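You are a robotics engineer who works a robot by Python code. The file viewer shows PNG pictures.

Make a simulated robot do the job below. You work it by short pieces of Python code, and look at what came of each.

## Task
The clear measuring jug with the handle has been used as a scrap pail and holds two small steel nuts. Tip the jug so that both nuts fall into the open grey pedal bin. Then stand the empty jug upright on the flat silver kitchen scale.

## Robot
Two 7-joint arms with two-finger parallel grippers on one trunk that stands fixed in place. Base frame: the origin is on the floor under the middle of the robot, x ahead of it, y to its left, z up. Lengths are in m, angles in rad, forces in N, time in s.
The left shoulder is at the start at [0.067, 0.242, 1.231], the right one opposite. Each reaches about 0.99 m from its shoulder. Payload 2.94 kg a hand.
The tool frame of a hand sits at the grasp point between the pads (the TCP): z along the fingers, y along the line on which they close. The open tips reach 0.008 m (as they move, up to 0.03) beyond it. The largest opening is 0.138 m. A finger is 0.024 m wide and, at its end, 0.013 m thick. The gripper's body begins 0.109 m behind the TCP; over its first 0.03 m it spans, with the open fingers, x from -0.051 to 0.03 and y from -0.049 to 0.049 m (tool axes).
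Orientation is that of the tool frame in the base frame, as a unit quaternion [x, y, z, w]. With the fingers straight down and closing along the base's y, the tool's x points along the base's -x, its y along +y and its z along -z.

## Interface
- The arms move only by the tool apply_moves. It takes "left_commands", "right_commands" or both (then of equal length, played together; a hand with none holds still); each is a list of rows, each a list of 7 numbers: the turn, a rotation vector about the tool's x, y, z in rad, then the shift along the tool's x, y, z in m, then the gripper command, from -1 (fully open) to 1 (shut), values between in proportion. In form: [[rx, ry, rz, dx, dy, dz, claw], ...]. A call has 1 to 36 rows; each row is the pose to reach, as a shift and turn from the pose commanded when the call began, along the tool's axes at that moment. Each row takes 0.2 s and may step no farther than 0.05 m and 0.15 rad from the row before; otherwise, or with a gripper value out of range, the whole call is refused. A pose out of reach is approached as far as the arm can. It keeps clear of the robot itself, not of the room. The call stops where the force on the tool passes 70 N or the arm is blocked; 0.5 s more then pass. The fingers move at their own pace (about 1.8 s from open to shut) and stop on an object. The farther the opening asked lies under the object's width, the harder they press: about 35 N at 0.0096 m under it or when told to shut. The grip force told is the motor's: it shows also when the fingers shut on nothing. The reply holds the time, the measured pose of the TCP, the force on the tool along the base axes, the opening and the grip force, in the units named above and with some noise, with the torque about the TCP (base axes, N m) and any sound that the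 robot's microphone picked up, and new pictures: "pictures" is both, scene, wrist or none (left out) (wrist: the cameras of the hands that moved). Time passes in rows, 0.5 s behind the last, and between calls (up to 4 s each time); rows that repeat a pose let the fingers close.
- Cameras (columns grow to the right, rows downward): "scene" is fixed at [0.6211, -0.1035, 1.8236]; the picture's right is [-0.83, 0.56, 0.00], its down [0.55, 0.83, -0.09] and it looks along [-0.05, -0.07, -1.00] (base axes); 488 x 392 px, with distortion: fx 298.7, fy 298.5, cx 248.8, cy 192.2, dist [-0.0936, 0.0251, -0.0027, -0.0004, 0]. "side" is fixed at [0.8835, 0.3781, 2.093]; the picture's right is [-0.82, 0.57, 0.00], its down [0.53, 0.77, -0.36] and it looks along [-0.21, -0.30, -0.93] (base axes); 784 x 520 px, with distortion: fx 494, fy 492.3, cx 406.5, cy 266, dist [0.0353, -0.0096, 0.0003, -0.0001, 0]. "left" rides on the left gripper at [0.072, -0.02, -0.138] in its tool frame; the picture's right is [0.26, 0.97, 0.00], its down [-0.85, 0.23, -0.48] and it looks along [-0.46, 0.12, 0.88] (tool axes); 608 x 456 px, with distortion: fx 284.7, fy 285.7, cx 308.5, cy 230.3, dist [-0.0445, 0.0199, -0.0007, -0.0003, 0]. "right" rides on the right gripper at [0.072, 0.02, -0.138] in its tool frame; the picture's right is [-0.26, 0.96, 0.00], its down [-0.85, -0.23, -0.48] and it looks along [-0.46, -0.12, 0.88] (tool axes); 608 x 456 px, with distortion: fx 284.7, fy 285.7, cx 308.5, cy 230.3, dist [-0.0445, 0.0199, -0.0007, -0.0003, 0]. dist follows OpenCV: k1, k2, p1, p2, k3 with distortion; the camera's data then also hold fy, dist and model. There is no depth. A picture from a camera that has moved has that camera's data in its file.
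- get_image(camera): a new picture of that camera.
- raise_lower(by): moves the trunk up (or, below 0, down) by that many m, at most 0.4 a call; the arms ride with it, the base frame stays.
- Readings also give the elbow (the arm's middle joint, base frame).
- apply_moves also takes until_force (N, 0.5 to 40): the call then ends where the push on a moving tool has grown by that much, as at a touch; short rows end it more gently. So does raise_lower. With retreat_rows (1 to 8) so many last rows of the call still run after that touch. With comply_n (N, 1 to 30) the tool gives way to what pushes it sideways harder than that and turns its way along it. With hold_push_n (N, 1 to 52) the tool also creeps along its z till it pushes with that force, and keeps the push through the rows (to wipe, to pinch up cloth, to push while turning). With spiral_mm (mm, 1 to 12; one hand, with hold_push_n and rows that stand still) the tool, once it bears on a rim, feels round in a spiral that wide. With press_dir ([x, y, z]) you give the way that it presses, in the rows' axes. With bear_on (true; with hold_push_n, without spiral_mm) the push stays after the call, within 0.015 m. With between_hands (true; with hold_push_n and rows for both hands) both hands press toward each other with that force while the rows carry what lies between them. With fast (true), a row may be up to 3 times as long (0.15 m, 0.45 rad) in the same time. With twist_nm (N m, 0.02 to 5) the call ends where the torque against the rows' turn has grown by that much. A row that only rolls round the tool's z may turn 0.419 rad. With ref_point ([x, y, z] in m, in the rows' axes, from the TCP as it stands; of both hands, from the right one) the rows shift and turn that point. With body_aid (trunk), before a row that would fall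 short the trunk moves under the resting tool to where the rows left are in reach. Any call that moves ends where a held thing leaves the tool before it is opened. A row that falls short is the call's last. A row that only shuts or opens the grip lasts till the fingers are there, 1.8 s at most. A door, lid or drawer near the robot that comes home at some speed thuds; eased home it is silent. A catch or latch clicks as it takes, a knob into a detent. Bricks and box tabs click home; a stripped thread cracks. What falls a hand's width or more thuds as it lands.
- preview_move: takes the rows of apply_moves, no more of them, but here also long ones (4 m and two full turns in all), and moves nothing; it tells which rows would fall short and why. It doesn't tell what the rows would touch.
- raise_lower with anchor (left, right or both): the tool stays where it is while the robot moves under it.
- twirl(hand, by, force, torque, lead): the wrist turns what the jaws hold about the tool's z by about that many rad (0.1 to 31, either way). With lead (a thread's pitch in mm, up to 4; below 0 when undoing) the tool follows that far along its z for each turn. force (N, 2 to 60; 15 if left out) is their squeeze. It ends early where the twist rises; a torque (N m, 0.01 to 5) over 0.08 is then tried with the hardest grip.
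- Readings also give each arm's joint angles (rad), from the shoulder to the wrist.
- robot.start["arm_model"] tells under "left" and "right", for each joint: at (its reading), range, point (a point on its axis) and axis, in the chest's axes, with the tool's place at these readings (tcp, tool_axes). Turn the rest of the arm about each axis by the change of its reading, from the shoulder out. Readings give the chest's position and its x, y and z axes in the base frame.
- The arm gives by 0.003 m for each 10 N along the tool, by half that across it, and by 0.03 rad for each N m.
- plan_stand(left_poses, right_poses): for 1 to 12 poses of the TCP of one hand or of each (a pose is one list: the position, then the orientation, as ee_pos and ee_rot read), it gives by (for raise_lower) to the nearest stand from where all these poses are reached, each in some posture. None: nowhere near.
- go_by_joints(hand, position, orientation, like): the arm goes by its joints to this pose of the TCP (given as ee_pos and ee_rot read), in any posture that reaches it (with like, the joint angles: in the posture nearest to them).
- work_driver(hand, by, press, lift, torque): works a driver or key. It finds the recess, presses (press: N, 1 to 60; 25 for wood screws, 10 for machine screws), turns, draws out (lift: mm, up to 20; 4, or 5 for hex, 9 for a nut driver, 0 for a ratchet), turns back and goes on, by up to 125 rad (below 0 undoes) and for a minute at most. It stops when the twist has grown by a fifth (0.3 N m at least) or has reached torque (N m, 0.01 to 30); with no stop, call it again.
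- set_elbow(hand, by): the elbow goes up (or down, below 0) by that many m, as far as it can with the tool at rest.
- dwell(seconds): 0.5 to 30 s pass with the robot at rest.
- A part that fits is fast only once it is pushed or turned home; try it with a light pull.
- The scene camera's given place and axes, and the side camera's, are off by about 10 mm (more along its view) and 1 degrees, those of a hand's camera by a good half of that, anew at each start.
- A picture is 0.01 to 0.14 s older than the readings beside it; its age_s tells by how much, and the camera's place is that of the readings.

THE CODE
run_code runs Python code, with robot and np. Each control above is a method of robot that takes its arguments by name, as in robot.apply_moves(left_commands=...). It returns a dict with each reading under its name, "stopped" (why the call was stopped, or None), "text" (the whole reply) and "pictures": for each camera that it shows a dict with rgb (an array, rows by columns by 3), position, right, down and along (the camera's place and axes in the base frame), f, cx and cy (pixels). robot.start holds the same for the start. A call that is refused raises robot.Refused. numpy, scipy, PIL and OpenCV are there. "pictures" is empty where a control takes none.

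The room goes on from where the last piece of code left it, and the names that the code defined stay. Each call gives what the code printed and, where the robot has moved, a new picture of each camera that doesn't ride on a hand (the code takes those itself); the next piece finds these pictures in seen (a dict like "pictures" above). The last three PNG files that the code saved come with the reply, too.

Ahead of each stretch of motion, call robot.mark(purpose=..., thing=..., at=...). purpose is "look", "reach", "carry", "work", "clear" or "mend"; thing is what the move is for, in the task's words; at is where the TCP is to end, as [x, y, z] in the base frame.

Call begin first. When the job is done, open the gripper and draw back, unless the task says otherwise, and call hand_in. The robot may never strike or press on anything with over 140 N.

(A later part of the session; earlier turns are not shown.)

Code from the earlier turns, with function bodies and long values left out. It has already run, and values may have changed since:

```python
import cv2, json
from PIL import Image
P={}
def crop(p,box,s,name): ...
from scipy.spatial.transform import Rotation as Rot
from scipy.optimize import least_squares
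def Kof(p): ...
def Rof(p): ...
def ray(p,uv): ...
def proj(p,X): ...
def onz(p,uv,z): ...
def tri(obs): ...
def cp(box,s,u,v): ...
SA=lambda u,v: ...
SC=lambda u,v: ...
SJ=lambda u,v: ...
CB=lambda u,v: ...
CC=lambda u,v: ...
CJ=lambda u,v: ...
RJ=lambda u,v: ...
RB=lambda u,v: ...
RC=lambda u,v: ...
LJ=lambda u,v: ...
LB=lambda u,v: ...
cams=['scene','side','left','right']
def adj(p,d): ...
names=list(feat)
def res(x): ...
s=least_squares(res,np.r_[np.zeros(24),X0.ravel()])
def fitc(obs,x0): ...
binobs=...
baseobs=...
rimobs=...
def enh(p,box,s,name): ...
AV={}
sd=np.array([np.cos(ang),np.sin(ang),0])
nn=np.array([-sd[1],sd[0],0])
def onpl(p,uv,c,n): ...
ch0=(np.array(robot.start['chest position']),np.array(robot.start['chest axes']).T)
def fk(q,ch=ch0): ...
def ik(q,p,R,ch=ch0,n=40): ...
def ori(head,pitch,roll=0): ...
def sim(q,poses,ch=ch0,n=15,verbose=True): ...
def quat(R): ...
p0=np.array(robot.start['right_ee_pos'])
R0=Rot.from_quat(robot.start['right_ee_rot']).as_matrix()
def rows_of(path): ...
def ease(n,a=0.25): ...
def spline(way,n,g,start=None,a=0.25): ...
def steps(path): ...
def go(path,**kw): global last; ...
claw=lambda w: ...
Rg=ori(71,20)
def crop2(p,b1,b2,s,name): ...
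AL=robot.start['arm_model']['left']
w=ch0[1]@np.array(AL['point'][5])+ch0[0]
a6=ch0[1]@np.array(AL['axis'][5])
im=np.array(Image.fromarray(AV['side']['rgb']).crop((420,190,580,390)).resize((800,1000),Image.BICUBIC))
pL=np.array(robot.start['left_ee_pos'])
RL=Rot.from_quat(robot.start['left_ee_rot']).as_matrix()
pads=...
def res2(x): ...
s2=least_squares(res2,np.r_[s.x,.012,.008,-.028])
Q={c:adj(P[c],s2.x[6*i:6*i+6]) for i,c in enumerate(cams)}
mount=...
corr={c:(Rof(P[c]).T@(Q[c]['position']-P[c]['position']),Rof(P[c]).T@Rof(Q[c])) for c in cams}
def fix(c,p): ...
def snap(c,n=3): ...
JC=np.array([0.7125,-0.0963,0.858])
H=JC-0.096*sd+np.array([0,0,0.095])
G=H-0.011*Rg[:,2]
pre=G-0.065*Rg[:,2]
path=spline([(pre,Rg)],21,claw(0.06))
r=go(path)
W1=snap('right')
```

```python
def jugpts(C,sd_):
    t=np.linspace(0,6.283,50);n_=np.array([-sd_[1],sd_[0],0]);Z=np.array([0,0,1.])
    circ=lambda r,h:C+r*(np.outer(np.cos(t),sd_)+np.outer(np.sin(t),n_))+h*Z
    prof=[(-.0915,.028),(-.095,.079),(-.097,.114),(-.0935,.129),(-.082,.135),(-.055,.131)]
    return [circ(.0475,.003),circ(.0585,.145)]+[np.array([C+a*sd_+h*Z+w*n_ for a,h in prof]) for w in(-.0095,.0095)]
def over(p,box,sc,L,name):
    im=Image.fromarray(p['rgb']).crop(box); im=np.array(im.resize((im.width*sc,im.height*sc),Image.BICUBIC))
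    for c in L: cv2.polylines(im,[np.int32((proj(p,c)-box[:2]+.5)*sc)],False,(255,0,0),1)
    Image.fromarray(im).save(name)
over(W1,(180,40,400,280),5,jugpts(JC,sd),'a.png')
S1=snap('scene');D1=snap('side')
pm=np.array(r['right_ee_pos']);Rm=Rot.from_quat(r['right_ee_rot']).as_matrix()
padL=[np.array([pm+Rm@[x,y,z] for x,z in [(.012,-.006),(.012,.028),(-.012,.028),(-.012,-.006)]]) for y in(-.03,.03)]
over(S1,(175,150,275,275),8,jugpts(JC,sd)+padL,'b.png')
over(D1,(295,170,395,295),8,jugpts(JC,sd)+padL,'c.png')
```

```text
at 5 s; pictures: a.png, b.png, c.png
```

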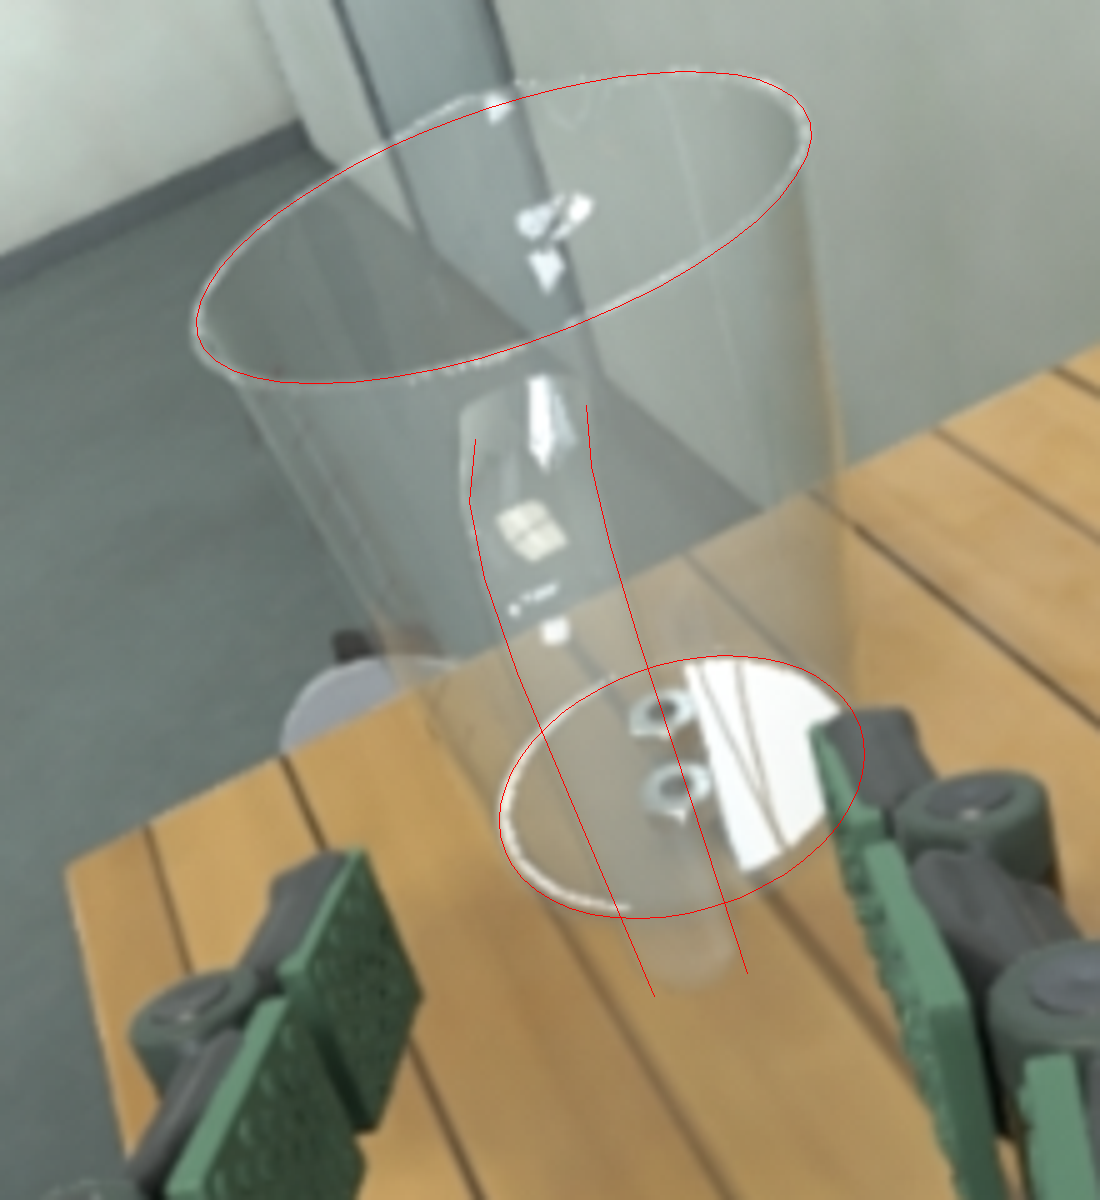

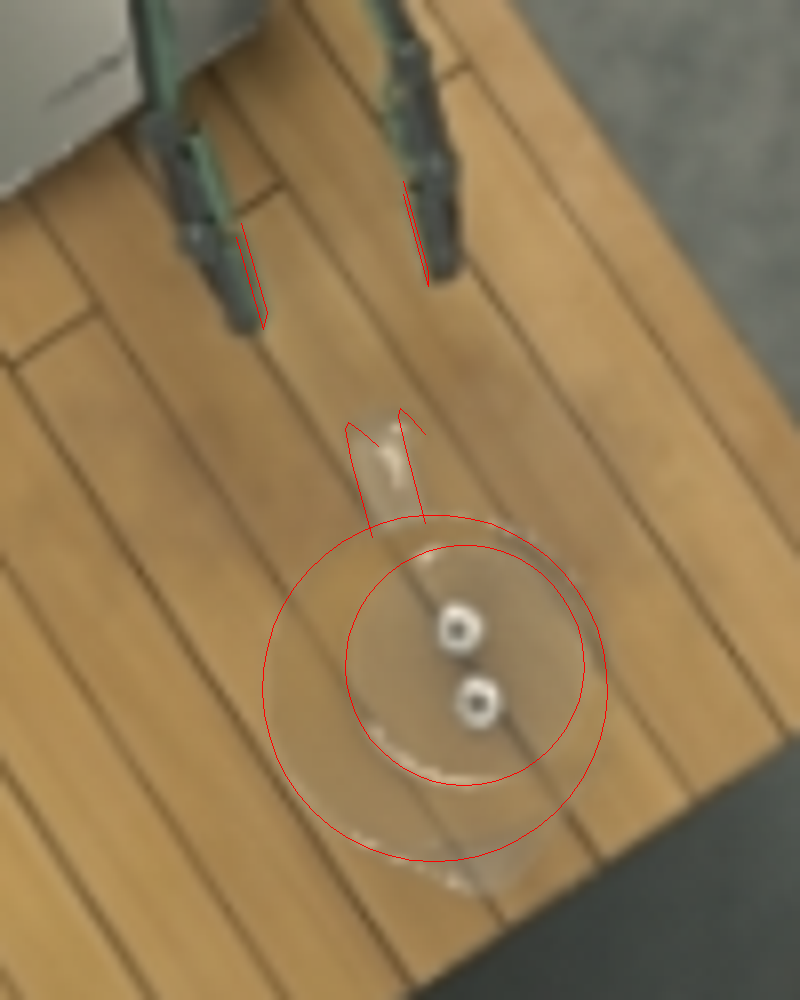

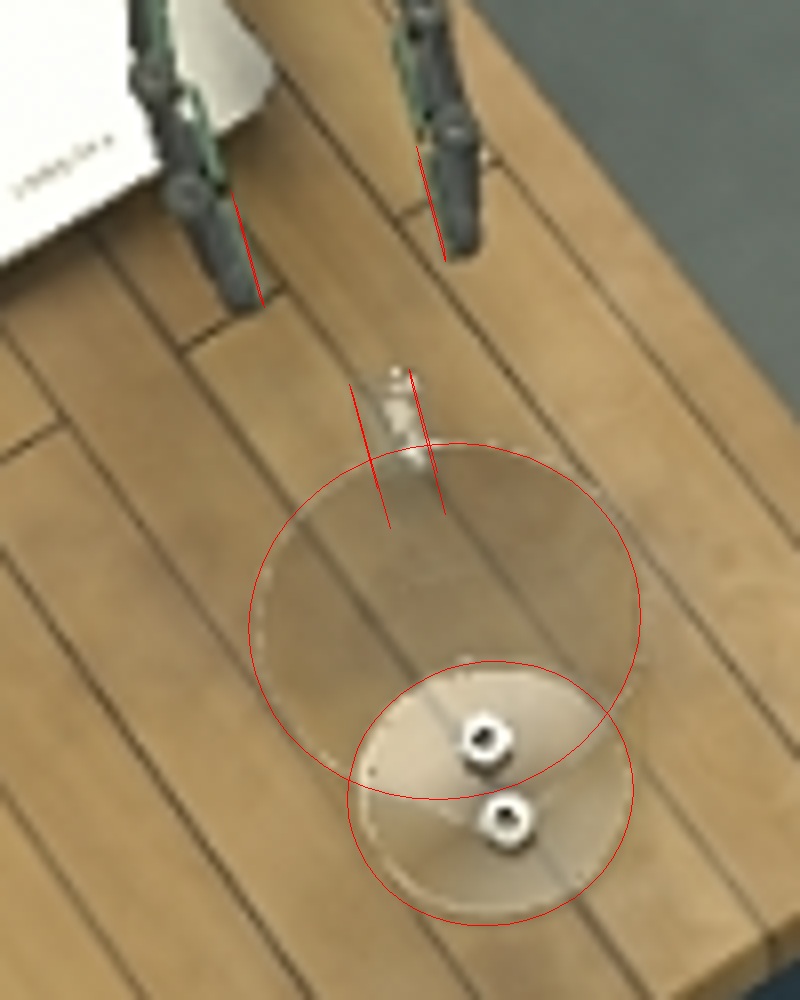

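```python
H=JC-0.093*sd+0.001*nn+np.array([0,0,0.113])
G=H-0.013*Rg[:,2]
robot.mark(purpose='reach',thing='measuring jug',at=G.tolist())
path=spline([(G,Rg)],7,claw(0.06))+[(G,Rg,1.0)]*2
r=go(path)
W2=snap('right');crop(W2,(0,0,608,456),2,'a.png')
over(W2,(130,20,450,330),4,jugpts(JC,sd),'b.png')
```

```text
time_s: 7.7
left_ee_pos: [0.6704, 0.2598, 1.2085]
left_ee_rot: [0.0, 1.0, 0.0, -0.001]
left_force: [-0.6, -0.1, -0.4]
left_mean force: [-0.4, -0.33, 0.23]
left_moment: [0.03, -0.01, -0.01]
left_finger_gap: 0.138
left_grasp_force: 0.1
left_joint angles: [1.665, 0.934, -0.93, 1.337, 1.679, -2.011, 0.813]
left_elbow: [0.3897, 0.4201, 1.3168]
right_ee_pos: [0.6782, -0.1954, 0.9759]
right_ee_rot: [0.668, 0.475, 0.466, -0.334]
right_force: [1.0, -0.3, -0.3]
right_mean force: [0.04, -0.31, -0.22]
right_moment: [0.01, -0.06, -0.06]
right_finger_gap: 0.0217
right_grasp_force: 35.3
right_joint angles: [0.768, 1.054, -0.855, 1.328, -0.579, 0.859, -1.552]
right_elbow: [0.2691, -0.535, 1.0884]
right joints allow a turn about the tool's z of: [5.585, -1.571]
trunk travel left (down, up): [-0.382, 0.352]
chest position: [0.0246, -0.0004, 1.2116]
chest axes: [[0.9978, 0.0, -0.0664], [0.0, 1.0, 0.0001], [0.0664, -0.0001, 0.9978]]
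cmd [ 0.6773 -0.1955  0.9754] [0.6668843911489711, 0.47568401329527615, 0.4669574777969023, -0.3330775319152002]
at 8 s; pictures: scene, side, a.png, b.png
```

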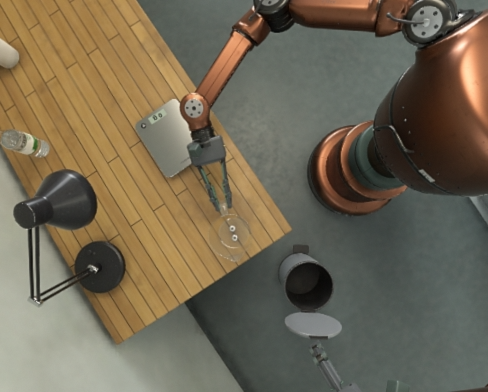

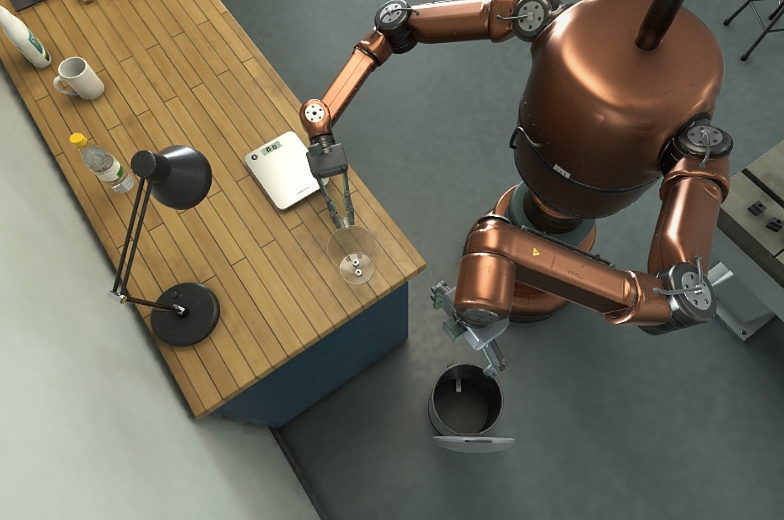

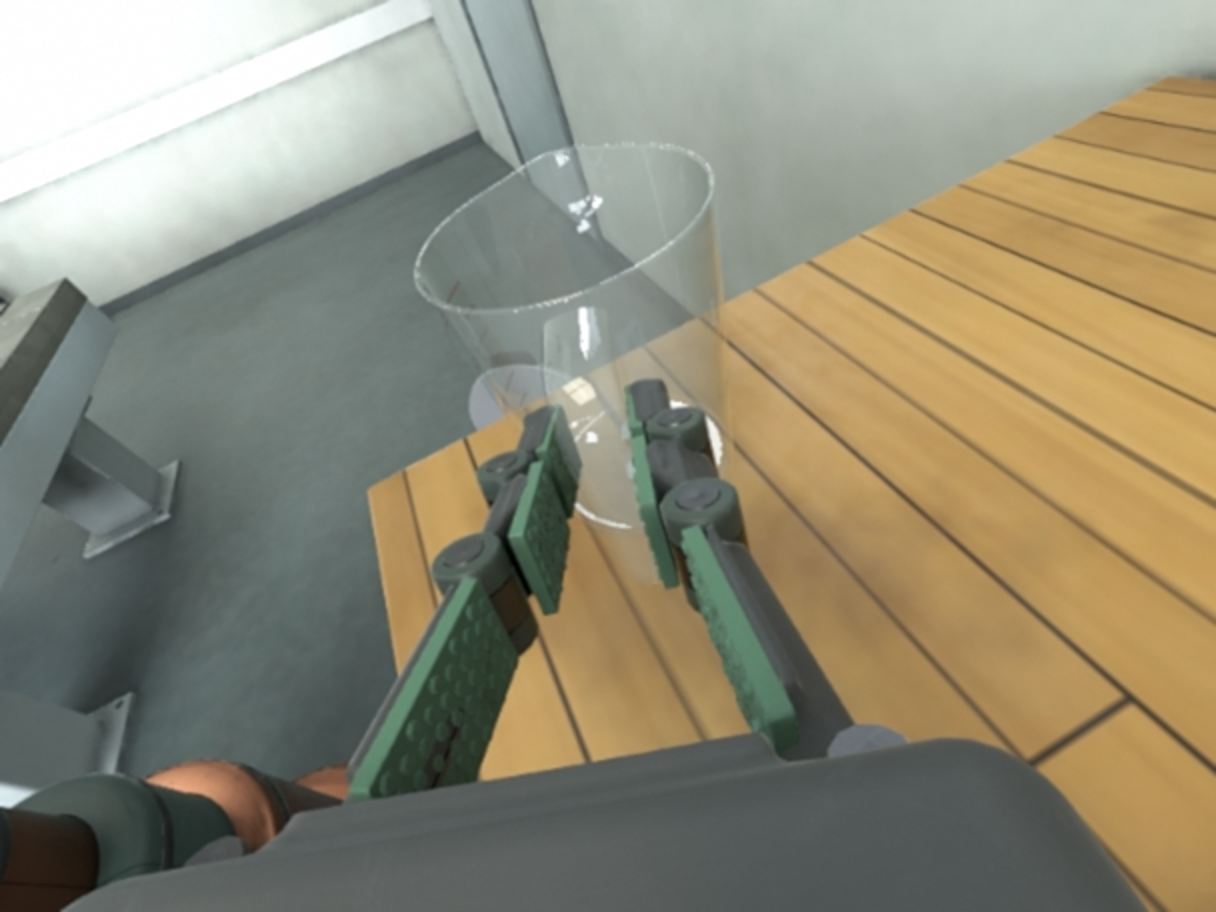

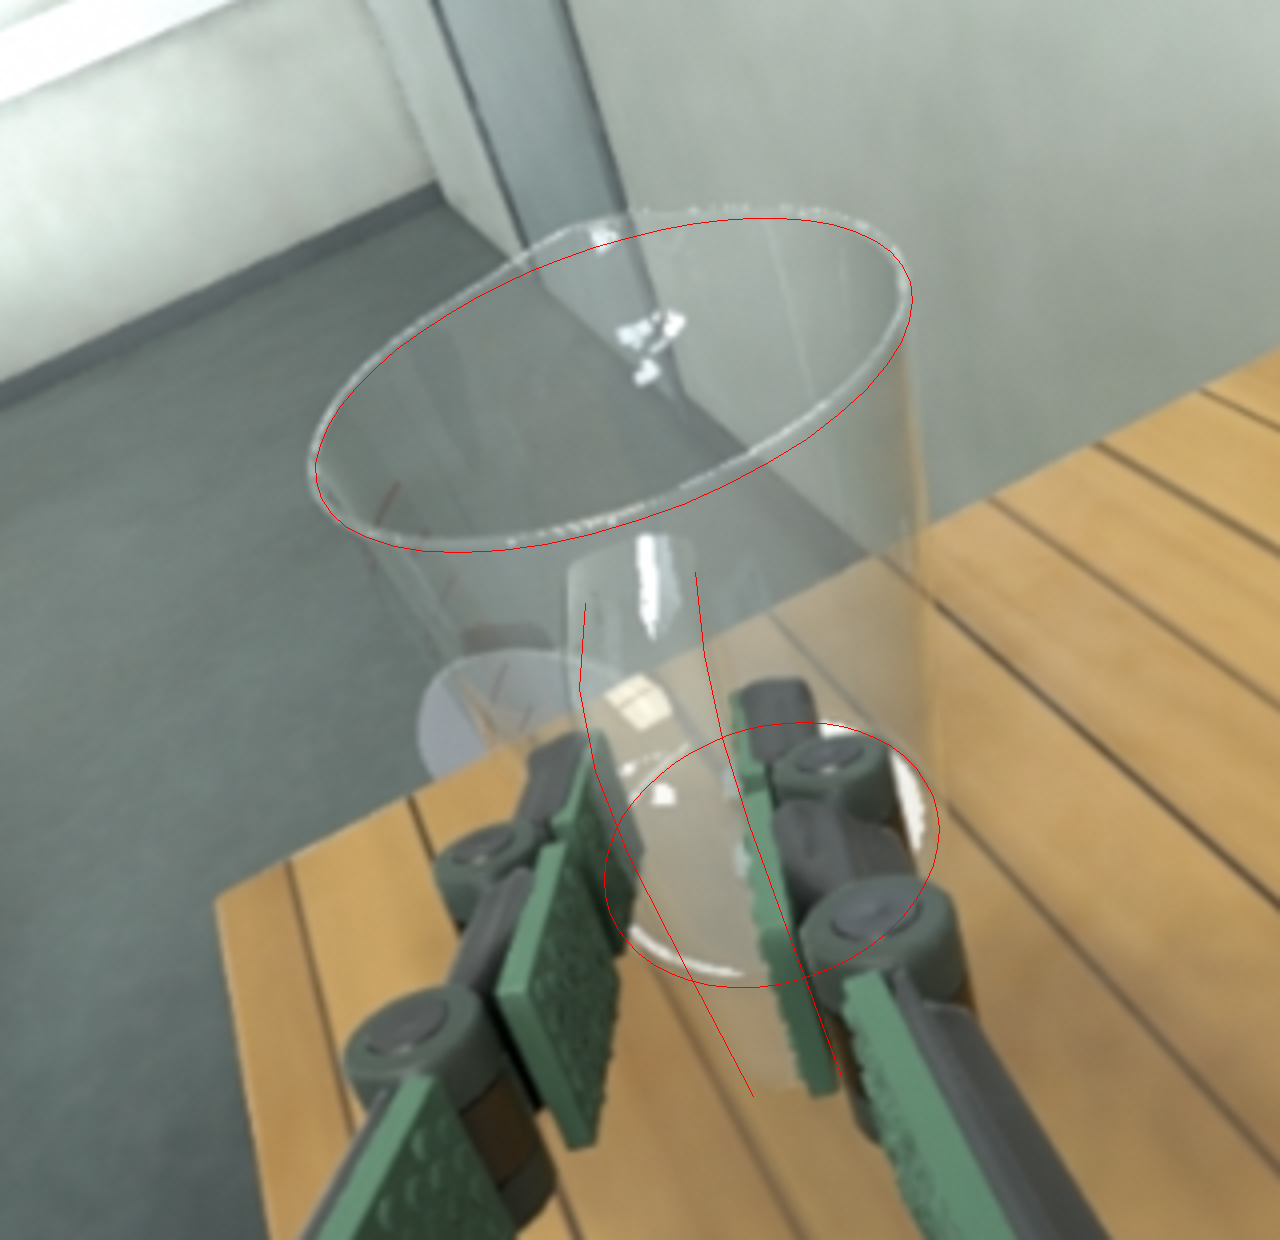

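```python
Z=np.array([0,0,1.])
JCg=JC+0.0005*nn+[0,0,.001]
jt=Rg.T@(JCg-G); jR=Rg.T@np.array([sd,nn,Z]).T
JL=[(c-JC)@np.array([sd,nn,Z]).T for c in jugpts(JC,sd)]+[np.array([[.05,.03,.145],[.073,0,.145],[.05,-.03,.145]])]
def jugw(p,R): return [p+R@jt+c@(R@jR).T for c in JL]
B=np.array([0.594,0.326,0.348]); ld=np.array([np.cos(np.radians(54)),np.sin(np.radians(54)),0])
def pourpose(head,pitch,roll,lip):
    R=ori(head,pitch,roll); u=R@jR[:,2]
    lipj=np.array([0,-np.sign(roll)*.0585,.145])
    return lip-R@(jt+jR@lipj),R
for sg in(1,-1):
  for roll in [60,90,110,125,140]:
    p,R=pourpose(52,20,sg*roll,B-0.025*ld+[0,0,.07])
    L=jugw(p,R);u=R@jR[:,2];al=np.vstack(L);low=L[1][L[1][:,2].argmin()]
    print(sg*roll,'tcp',p,'tilt %.0f'%np.degrees(np.arccos(u[2])),'u',u,'low lip',low-B,'lid clr %.3f'%(0.12-((al-B)@ld).max()),'minz %.3f'%al[:,2].min())
q1=np.array(r['right_joint angles'])
for dz in[.25,.33]:
  for sg in(1,-1):
    way=[(G+[0,0,.05],Rg),(np.array([.55,.05,1.02]),ori(60,20)),(np.array([.50,.21,.9]),ori(52,20))]+[pourpose(52,20,sg*a,B-0.025*ld+[0,0,h+dz]) for a,h in[(60,.12),(100,.07),(140,.07)]]
    print(dz,sg);sim(q1,way)
    print(robot.preview_move(right_commands=rows_of([(p,R,1) for p,R in way]))['text'])
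```

```text
60 tcp [0.4658 0.2968 0.467 ] tilt 56 u [ 0.5423 -0.6277  0.5585] low lip [-0.0073 -0.0146  0.0691] lid clr 0.053 minz 0.347
90 tcp [0.4907 0.2944 0.5039] tilt 83 u [ 0.5426 -0.8318  0.117 ] low lip [-0.0007 -0.0115  0.0669] lid clr 0.030 minz 0.409
110 tcp [0.5133 0.2844 0.5208] tilt 101 u [ 0.4303 -0.8835 -0.185 ] low lip [ 0.0059 -0.009   0.0642] lid clr 0.019 minz 0.412
125 tcp [0.5316 0.2734 0.5277] tilt 113 u [ 0.2952 -0.8724 -0.3895] low lip [ 0.0125 -0.0071  0.0612] lid clr 0.014 minz 0.409
140 tcp [0.5497 0.26   0.5293] tilt 124 u [ 0.1265 -0.8191 -0.5595] low lip [ 0.0263 -0.005   0.0569] lid clr 0.012 minz 0.405
-60 tcp [0.5974 0.1935 0.4662] tilt 56 u [-0.7402  0.3744  0.5585] low lip [-0.011  -0.0116  0.0691] lid clr 0.059 minz 0.347
-90 tcp [0.5895 0.2168 0.503 ] tilt 83 u [-0.9384  0.3253  0.117 ] low lip [-0.0096 -0.0045  0.0669] lid clr 0.039 minz 0.409
-110 tcp [0.5746 0.2361 0.5199] tilt 101 u [-0.9614  0.2038 -0.185 ] low lip [-0.0088  0.0025  0.0642] lid clr 0.025 minz 0.412
-125 tcp [0.5597 0.2511 0.527 ] tilt 113 u [-0.9179  0.0754 -0.3895] low lip [-0.0085  0.0094  0.0612] lid clr 0.018 minz 0.409
-140 tcp [0.5425 0.2653 0.5287] tilt 124 u [-0.8254 -0.0754 -0.5595] low lip [-0.0098  0.0232  0.0569] lid clr 0.013 minz 0.405
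0.25 1
[ 0.82  1.11 -0.85  1.38 -0.58  0.86 -1.47] err 0.000/0.000 turn 0 elb [ 0.27 -0.54  1.11] wr [ 0.6  -0.42  1.11]
[ 1.55  1.03 -1.89  2.04 -0.83 -0.36 -0.76] err 0.000/0.000 turn 11 elb [ 0.37 -0.47  1.26] wr [ 0.43 -0.16  1.11]
[ 1.5   0.41 -2.04  1.88 -0.47 -0.95 -0.95] err 0.000/0.000 turn 8 elb [ 0.44 -0.27  1.17] wr [0.35 0.02 0.99]
[ 0.94  0.14 -1.75  1.4  -0.67 -0.74 -0.25] err 0.000/0.000 turn 60 elb [ 0.34 -0.23  0.96] wr [0.32 0.11 0.85]
[ 0.74  0.13 -1.48  1.33 -0.71 -0.53  0.19] err 0.000/0.000 turn 40 elb [ 0.29 -0.24  0.92] wr [0.35 0.1  0.85]
[ 0.62  0.14 -1.24  1.36 -0.5  -0.4   0.46] err 0.000/0.000 turn 40 elb [ 0.26 -0.25  0.9 ] wr [0.4  0.07 0.87]
every row is in reach
0.25 -1
[ 0.82  1.11 -0.85  1.38 -0.58  0.86 -1.47] err 0.000/0.000 turn 0 elb [ 0.27 -0.54  1.11] wr [ 0.6  -0.42  1.11]
[ 1.55  1.03 -1.89  2.04 -0.83 -0.36 -0.76] err 0.000/0.000 turn 11 elb [ 0.37 -0.47  1.26] wr [ 0.43 -0.16  1.11]
[ 1.5   0.41 -2.04  1.88 -0.47 -0.95 -0.95] err 0.000/0.000 turn 8 elb [ 0.44 -0.27  1.17] wr [0.35 0.02 0.99]
[ 1.53  0.17 -2.41  1.29 -0.75 -0.82 -1.3 ] err 0.000/0.000 turn 60 elb [ 0.43 -0.19  1.15] wr [0.45 0.   0.85]
[ 1.62  0.   -2.56  1.27 -0.6  -0.9  -1.9 ] err 0.000/0.000 turn 40 elb [ 0.42 -0.13  1.16] wr [0.43 0.04 0.85]
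[ 1.7  -0.09 -2.56  1.37 -0.44 -0.97 -2.65] err 0.000/0.000 turn 40 elb [ 0.4  -0.08  1.18] wr [0.39 0.07 0.87]
every row is in reach
0.33 1
[ 0.82  1.11 -0.85  1.38 -0.58  0.86 -1.47] err 0.000/0.000 turn 0 elb [ 0.27 -0.54  1.11] wr [ 0.6  -0.42  1.11]
[ 1.55  1.03 -1.89  2.04 -0.83 -0.36 -0.76] err 0.000/0.000 turn 11 elb [ 0.37 -0.47  1.26] wr [ 0.43 -0.16  1.11]
[ 1.5   0.41 -2.04  1.88 -0.47 -0.95 -0.95] err 0.000/0.000 turn 8 elb [ 0.44 -0.27  1.17] wr [0.35 0.02 0.99]
[ 1.06  0.2  -1.72  1.64 -0.46 -0.87 -0.39] err 0.000/0.000 turn 60 elb [ 0.37 -0.23  1.  ] wr [0.32 0.11 0.93]
[ 0.83  0.18 -1.47  1.58 -0.44 -0.7  -0.03] err 0.000/0.000 turn 40 elb [ 0.32 -0.25  0.94] wr [0.35 0.1  0.93]
[ 0.68  0.18 -1.21  1.61 -0.24 -0.61  0.24] err 0.000/0.000 turn 40 elb [ 0.28 -0.26  0.91] wr [0.4  0.07 0.95]
every row is in reach
0.33 -1
[ 0.82  1.11 -0.85  1.38 -0.58  0.86 -1.47] err 0.000/0.000 turn 0 elb [ 0.27 -0.54  1.11] wr [ 0.6  -0.42  1.11]
[ 1.55  1.03 -1.89  2.04 -0.83 -0.36 -0.76] err 0.000/0.000 turn 11 elb [ 0.37 -0.47  1.26] wr [ 0.43 -0.16  1.11]
[ 1.5   0.41 -2.04  1.88 -0.47 -0.95 -0.95] err 0.000/0.000 turn 8 elb [ 0.44 -0.27  1.17] wr [0.35 0.02 0.99]
[ 1.69  0.26 -2.37  1.51 -0.67 -0.83 -1.36] err 0.000/0.000 turn 60 elb [ 0.44 -0.2   1.22] wr [0.45 0.   0.93]
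[ 1.84  0.05 -2.56  1.49 -0.52 -0.93 -1.87] err 0.000/0.000 turn 40 elb [ 0.42 -0.11  1.25] wr [0.43 0.04 0.93]
[ 1.96 -0.08 -2.57  1.58 -0.36 -1.   -2.55] err 0.000/0.000 turn 40 elb [ 0.39 -0.06  1.27] wr [0.39 0.08 0.95]
every row is in reach
at 8 s; pictures: scene, side
```

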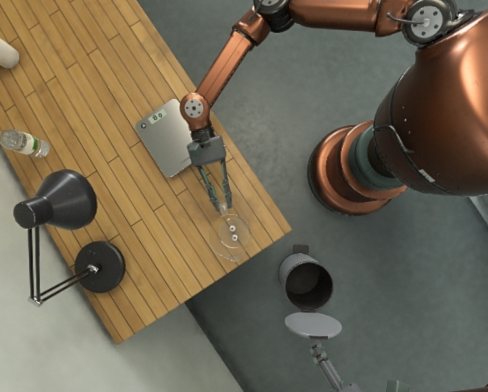

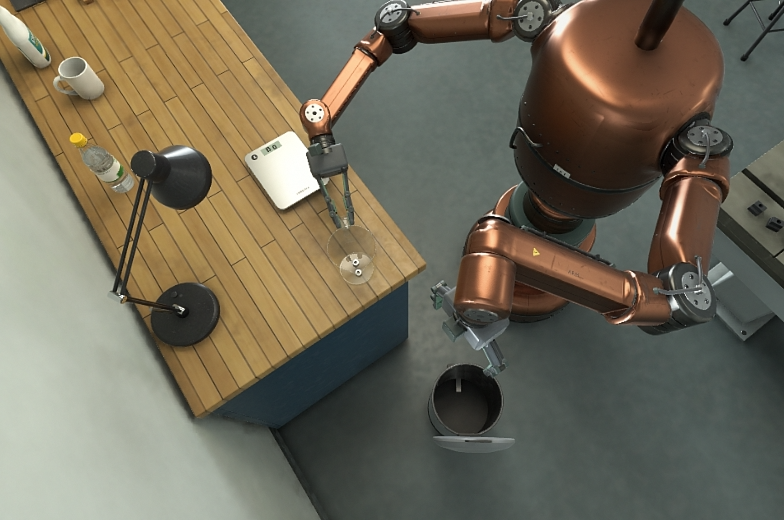

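```python
robot.mark(purpose='carry',thing='measuring jug',at=[0.485,0.235,0.58])
path=spline([(G+[-.004,.004,.05],Rg)],6,1.0,a=0.35)
r=go(path)
def meas(r): return np.array(r['right_ee_pos']),Rot.from_quat(r['right_ee_rot']).as_matrix()
W3=snap('right');over(W3,(130,20,450,330),4,jugw(*meas(r)),'b.png')
```

```text
time_s: 9.5
left_ee_pos: [0.6705, 0.2597, 1.2085]
left_ee_rot: [0.0, 1.0, 0.0, -0.002]
left_force: [0.0, 1.3, -0.2]
left_moment: [0.0, 0.02, -0.02]
left_finger_gap: 0.138
left_grasp_force: 0.1
left_joint angles: [1.665, 0.934, -0.93, 1.337, 1.679, -2.011, 0.813]
left_elbow: [0.3897, 0.4201, 1.3168]
right_ee_pos: [0.6752, -0.1934, 1.0256]
right_ee_rot: [0.668, 0.477, 0.465, -0.332]
right_force: [-0.4, -1.0, -2.3]
right_moment: [-0.14, 0.1, 0.02]
right_finger_gap: 0.0217
right_grasp_force: 34.6
right_joint angles: [0.815, 1.114, -0.843, 1.395, -0.59, 0.853, -1.457]
right_elbow: [0.2691, -0.5408, 1.114]
right joints allow a turn about the tool's z of: [5.585, -1.745]
trunk travel left (down, up): [-0.382, 0.352]
chest position: [0.0246, -0.0004, 1.2116]
chest axes: [[0.9978, 0.0, -0.0665], [0.0, 1.0, 0.0001], [0.0665, -0.0001, 0.9978]]
cmd [ 0.6733 -0.1915  1.0254] [0.6668843911489711, 0.47568401329527615, 0.4669574777969023, -0.3330775319152002]
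at 10 s; pictures: scene, side, b.png
```

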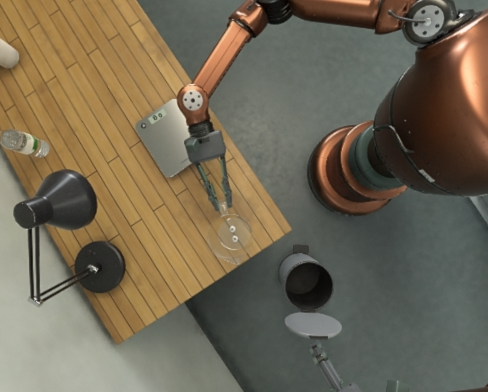

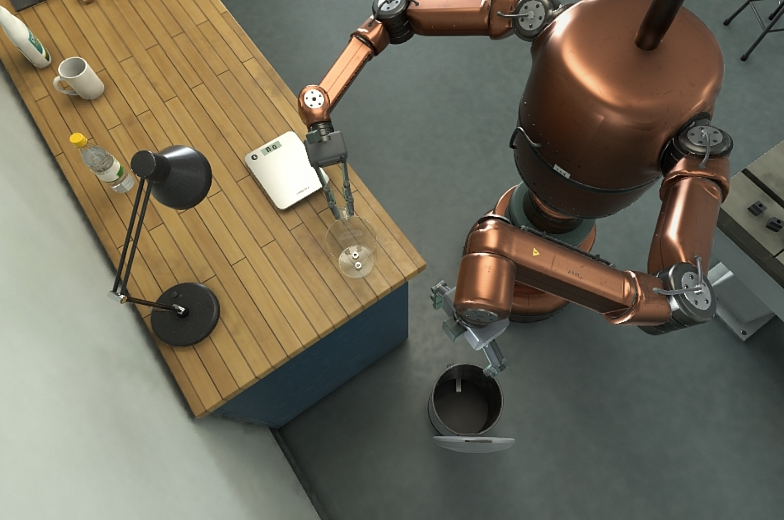

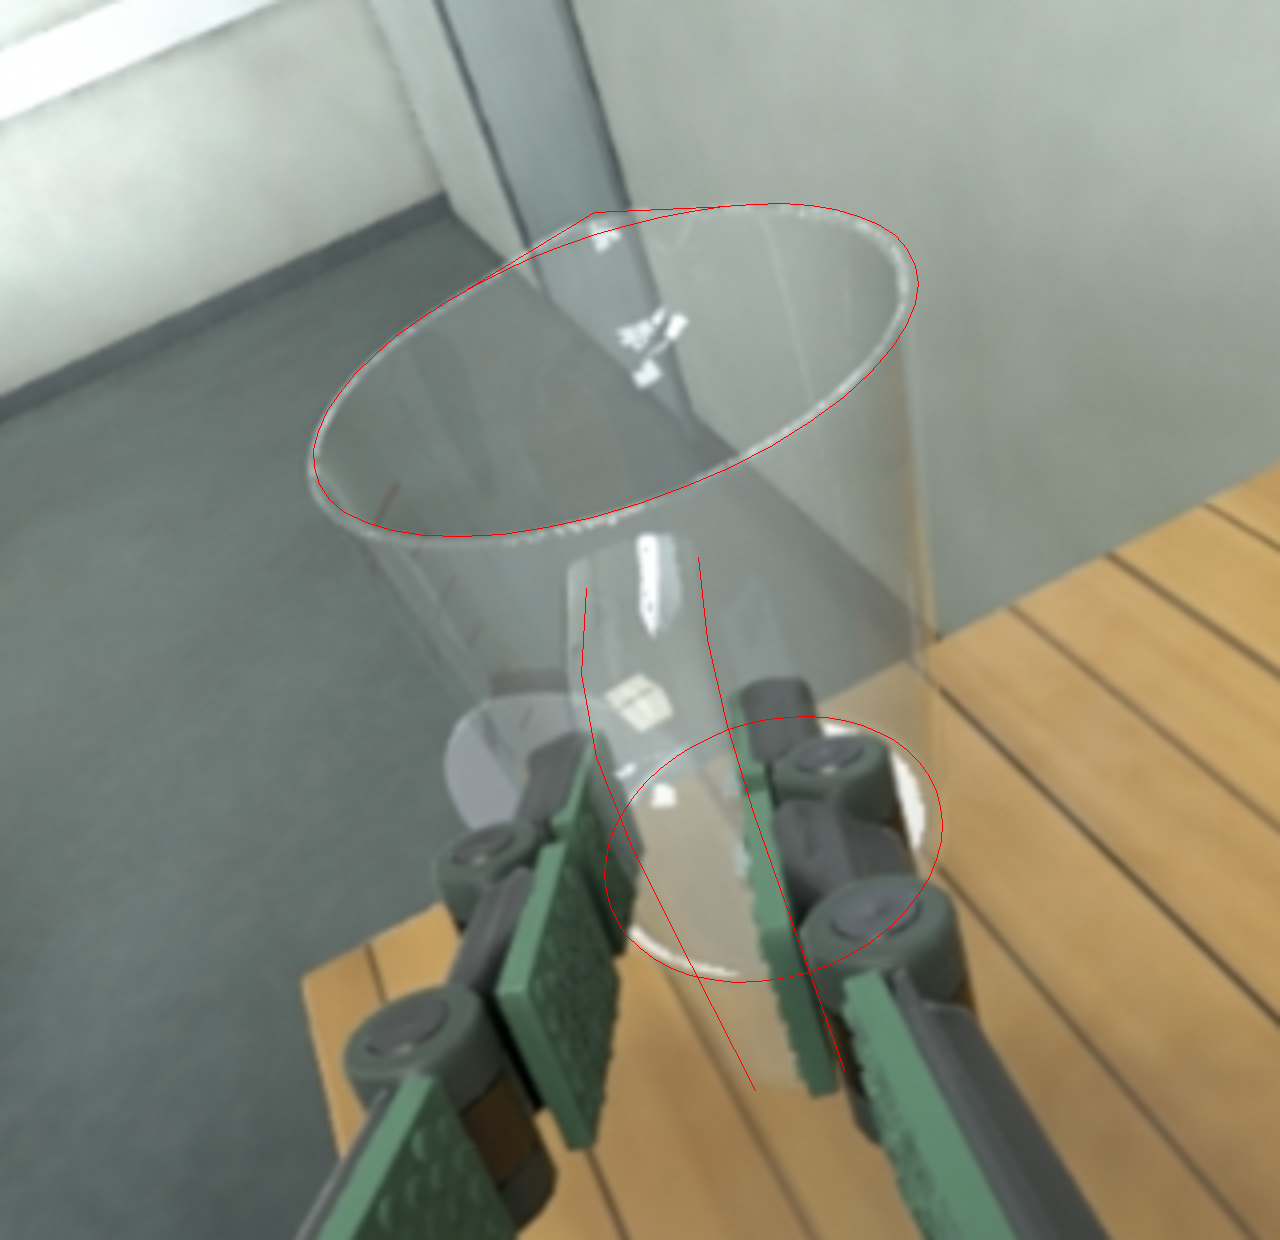

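```python
way=[(np.array([.57,.04,1.03]),ori(60,20)),(np.array([.47,.245,.87]),ori(52,18))]
path=spline(way,19,1.0,a=.3);print(steps(path))
print(robot.preview_move(right_commands=rows_of(path))['text'])
r=go(path)
W=snap('right');over(W,(0,0,608,456),2,jugw(*meas(r)),'b.png')
```

```text
(np.float64(0.04180596958743901), 0.030296469028531885)
every row is in reach
time_s: 14.1
left_ee_pos: [0.6707, 0.2616, 1.2083]
left_ee_rot: [0.0, 1.0, 0.0, -0.002]
left_force: [-0.1, 0.5, 0.3]
left_moment: [0.0, 0.01, 0.02]
left_finger_gap: 0.138
left_grasp_force: 0.0
left_joint angles: [1.665, 0.934, -0.93, 1.337, 1.679, -2.011, 0.813]
left_elbow: [0.3897, 0.4201, 1.3168]
right_ee_pos: [0.4703, 0.246, 0.8707]
right_ee_rot: [0.727, 0.357, 0.527, -0.258]
right_force: [0.3, 0.0, -1.2]
right_moment: [-0.19, 0.12, 0.0]
right_finger_gap: 0.0217
right_grasp_force: 35.1
right_joint angles: [1.41, 0.29, -2.035, 1.798, -0.497, -1.018, -0.986]
right_elbow: [0.4264, -0.2352, 1.121]
right joints allow a turn about the tool's z of: [3.84, -2.793]
trunk travel left (down, up): [-0.382, 0.352]
chest position: [0.0246, 0.0001, 1.2114]
chest axes: [[0.9978, 0.0, -0.0665], [0.0, 1.0, -0.0003], [0.0665, 0.0003, 0.9978]]
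cmd [0.47  0.245 0.87 ] [0.7271396578990493, 0.3546497075959983, 0.5282978852629286, -0.2576680951131586]
at 14 s; pictures: scene, side, b.png
```

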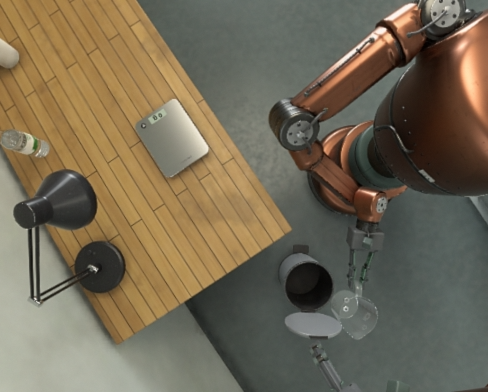

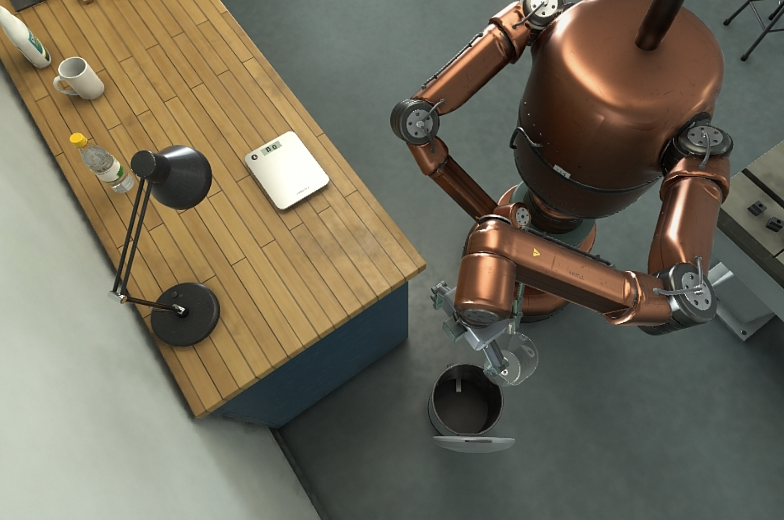

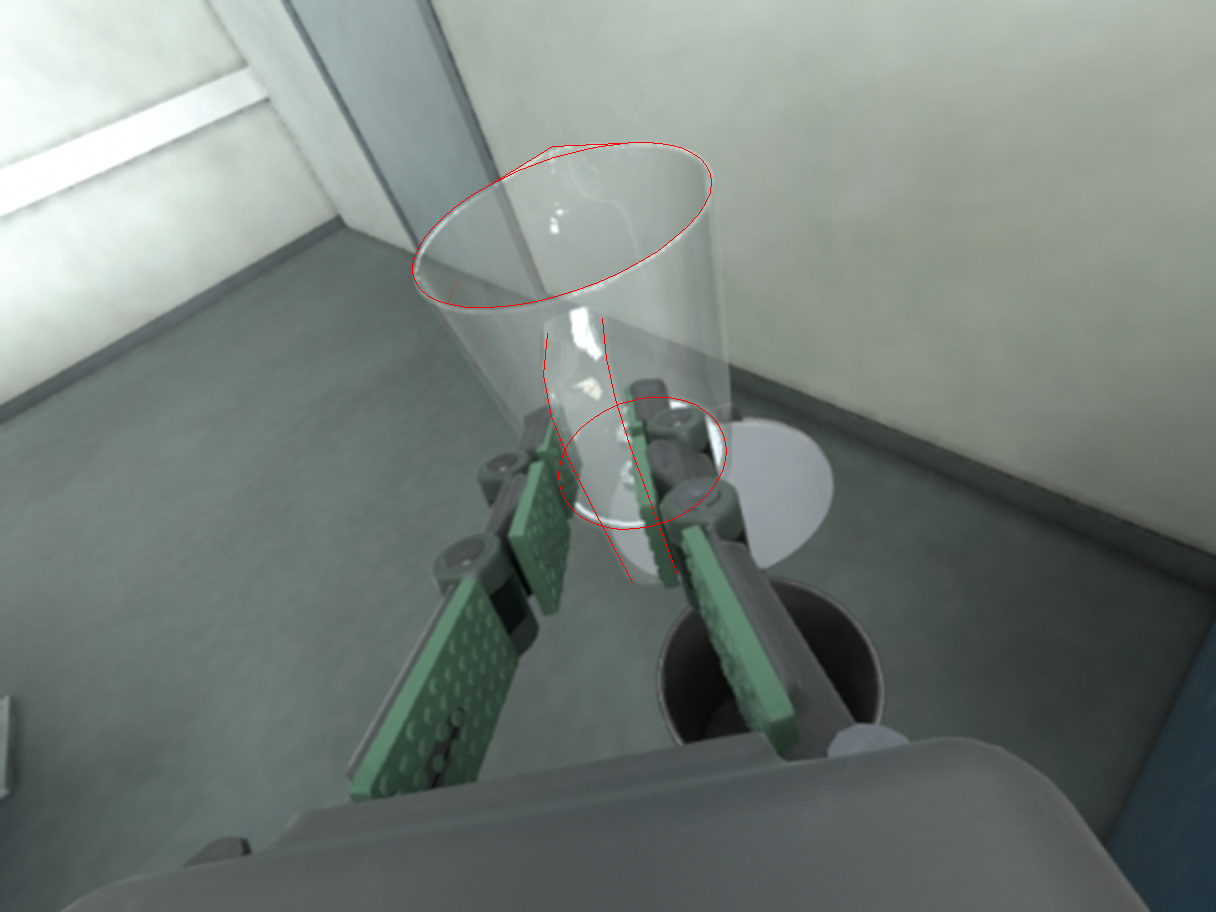

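```python
r=robot.raise_lower(by=-0.15);print(r['text'])
if r['stopped'] is None and r['right_elbow'][0]<0.44:
    r=robot.raise_lower(by=-0.15);print(r['text'])
tt=np.linspace(0,6.283,60)
binL=[B+0.119*np.c_[np.cos(tt),np.sin(tt),0*tt]]
W=snap('right');over(W,(0,0,608,456),2,jugw(*meas(r))+binL,'b.png')
WL=snap('left');over(WL,(0,0,608,456),2,jugw(*meas(r))+binL,'a.png')
```

```text
time_s: 16.7
left_ee_pos: [0.6705, 0.2603, 1.0594]
left_ee_rot: [0.0, 1.0, -0.001, -0.003]
left_force: [0.0, 0.2, -0.2]
left_moment: [-0.02, 0.0, 0.0]
left_finger_gap: 0.138
left_grasp_force: 0.1
left_joint angles: [1.751, 1.068, -0.902, 1.539, 1.775, -2.016, 0.937]
left_elbow: [0.4132, 0.4514, 1.1616]
right_ee_pos: [0.4697, 0.2454, 0.7216]
right_ee_rot: [0.727, 0.356, 0.528, -0.258]
right_force: [0.3, -0.8, -1.4]
right_moment: [-0.16, 0.13, -0.01]
right_finger_gap: 0.0217
right_grasp_force: 35.1
right_joint angles: [1.159, 0.356, -1.756, 1.888, -0.531, -1.0, -1.442]
right_elbow: [0.4163, -0.2791, 0.8536]
trunk travel left (down, up): [-0.232, 0.502]
chest position: [0.0674, 0.0011, 1.0602]
chest axes: [[0.9829, 0.0, -0.1841], [0.0, 1.0, -0.0003], [0.1841, 0.0003, 0.9829]]
time_s: 19.2
left_ee_pos: [0.6709, 0.2602, 0.909]
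left_ee_rot: [-0.001, 1.0, -0.001, -0.002]
left_force: [-0.2, 0.5, -0.3]
left_moment: [0.01, -0.01, 0.01]
left_finger_gap: 0.138
left_grasp_force: 0.0
left_joint angles: [1.899, 1.25, -0.848, 1.792, 1.904, -2.014, 1.096]
left_elbow: [0.4444, 0.4903, 1.0113]
right_ee_pos: [0.4703, 0.2453, 0.5711]
right_ee_rot: [0.726, 0.355, 0.529, -0.257]
right_force: [0.4, 0.5, -2.4]
right_moment: [-0.12, 0.11, 0.0]
right_finger_gap: 0.0217
right_grasp_force: 34.8
right_joint angles: [1.059, 0.342, -1.627, 1.981, -0.602, -1.065, -1.731]
right_elbow: [0.4067, -0.2856, 0.6209]
trunk travel left (down, up): [-0.082, 0.652]
chest position: [0.1309, 0.0009, 0.9115]
chest axes: [[0.9325, -0.0001, -0.3613], [0.0, 1.0, -0.0004], [0.3613, 0.0004, 0.9325]]
at 19 s; pictures: scene, side, b.png, a.png
```

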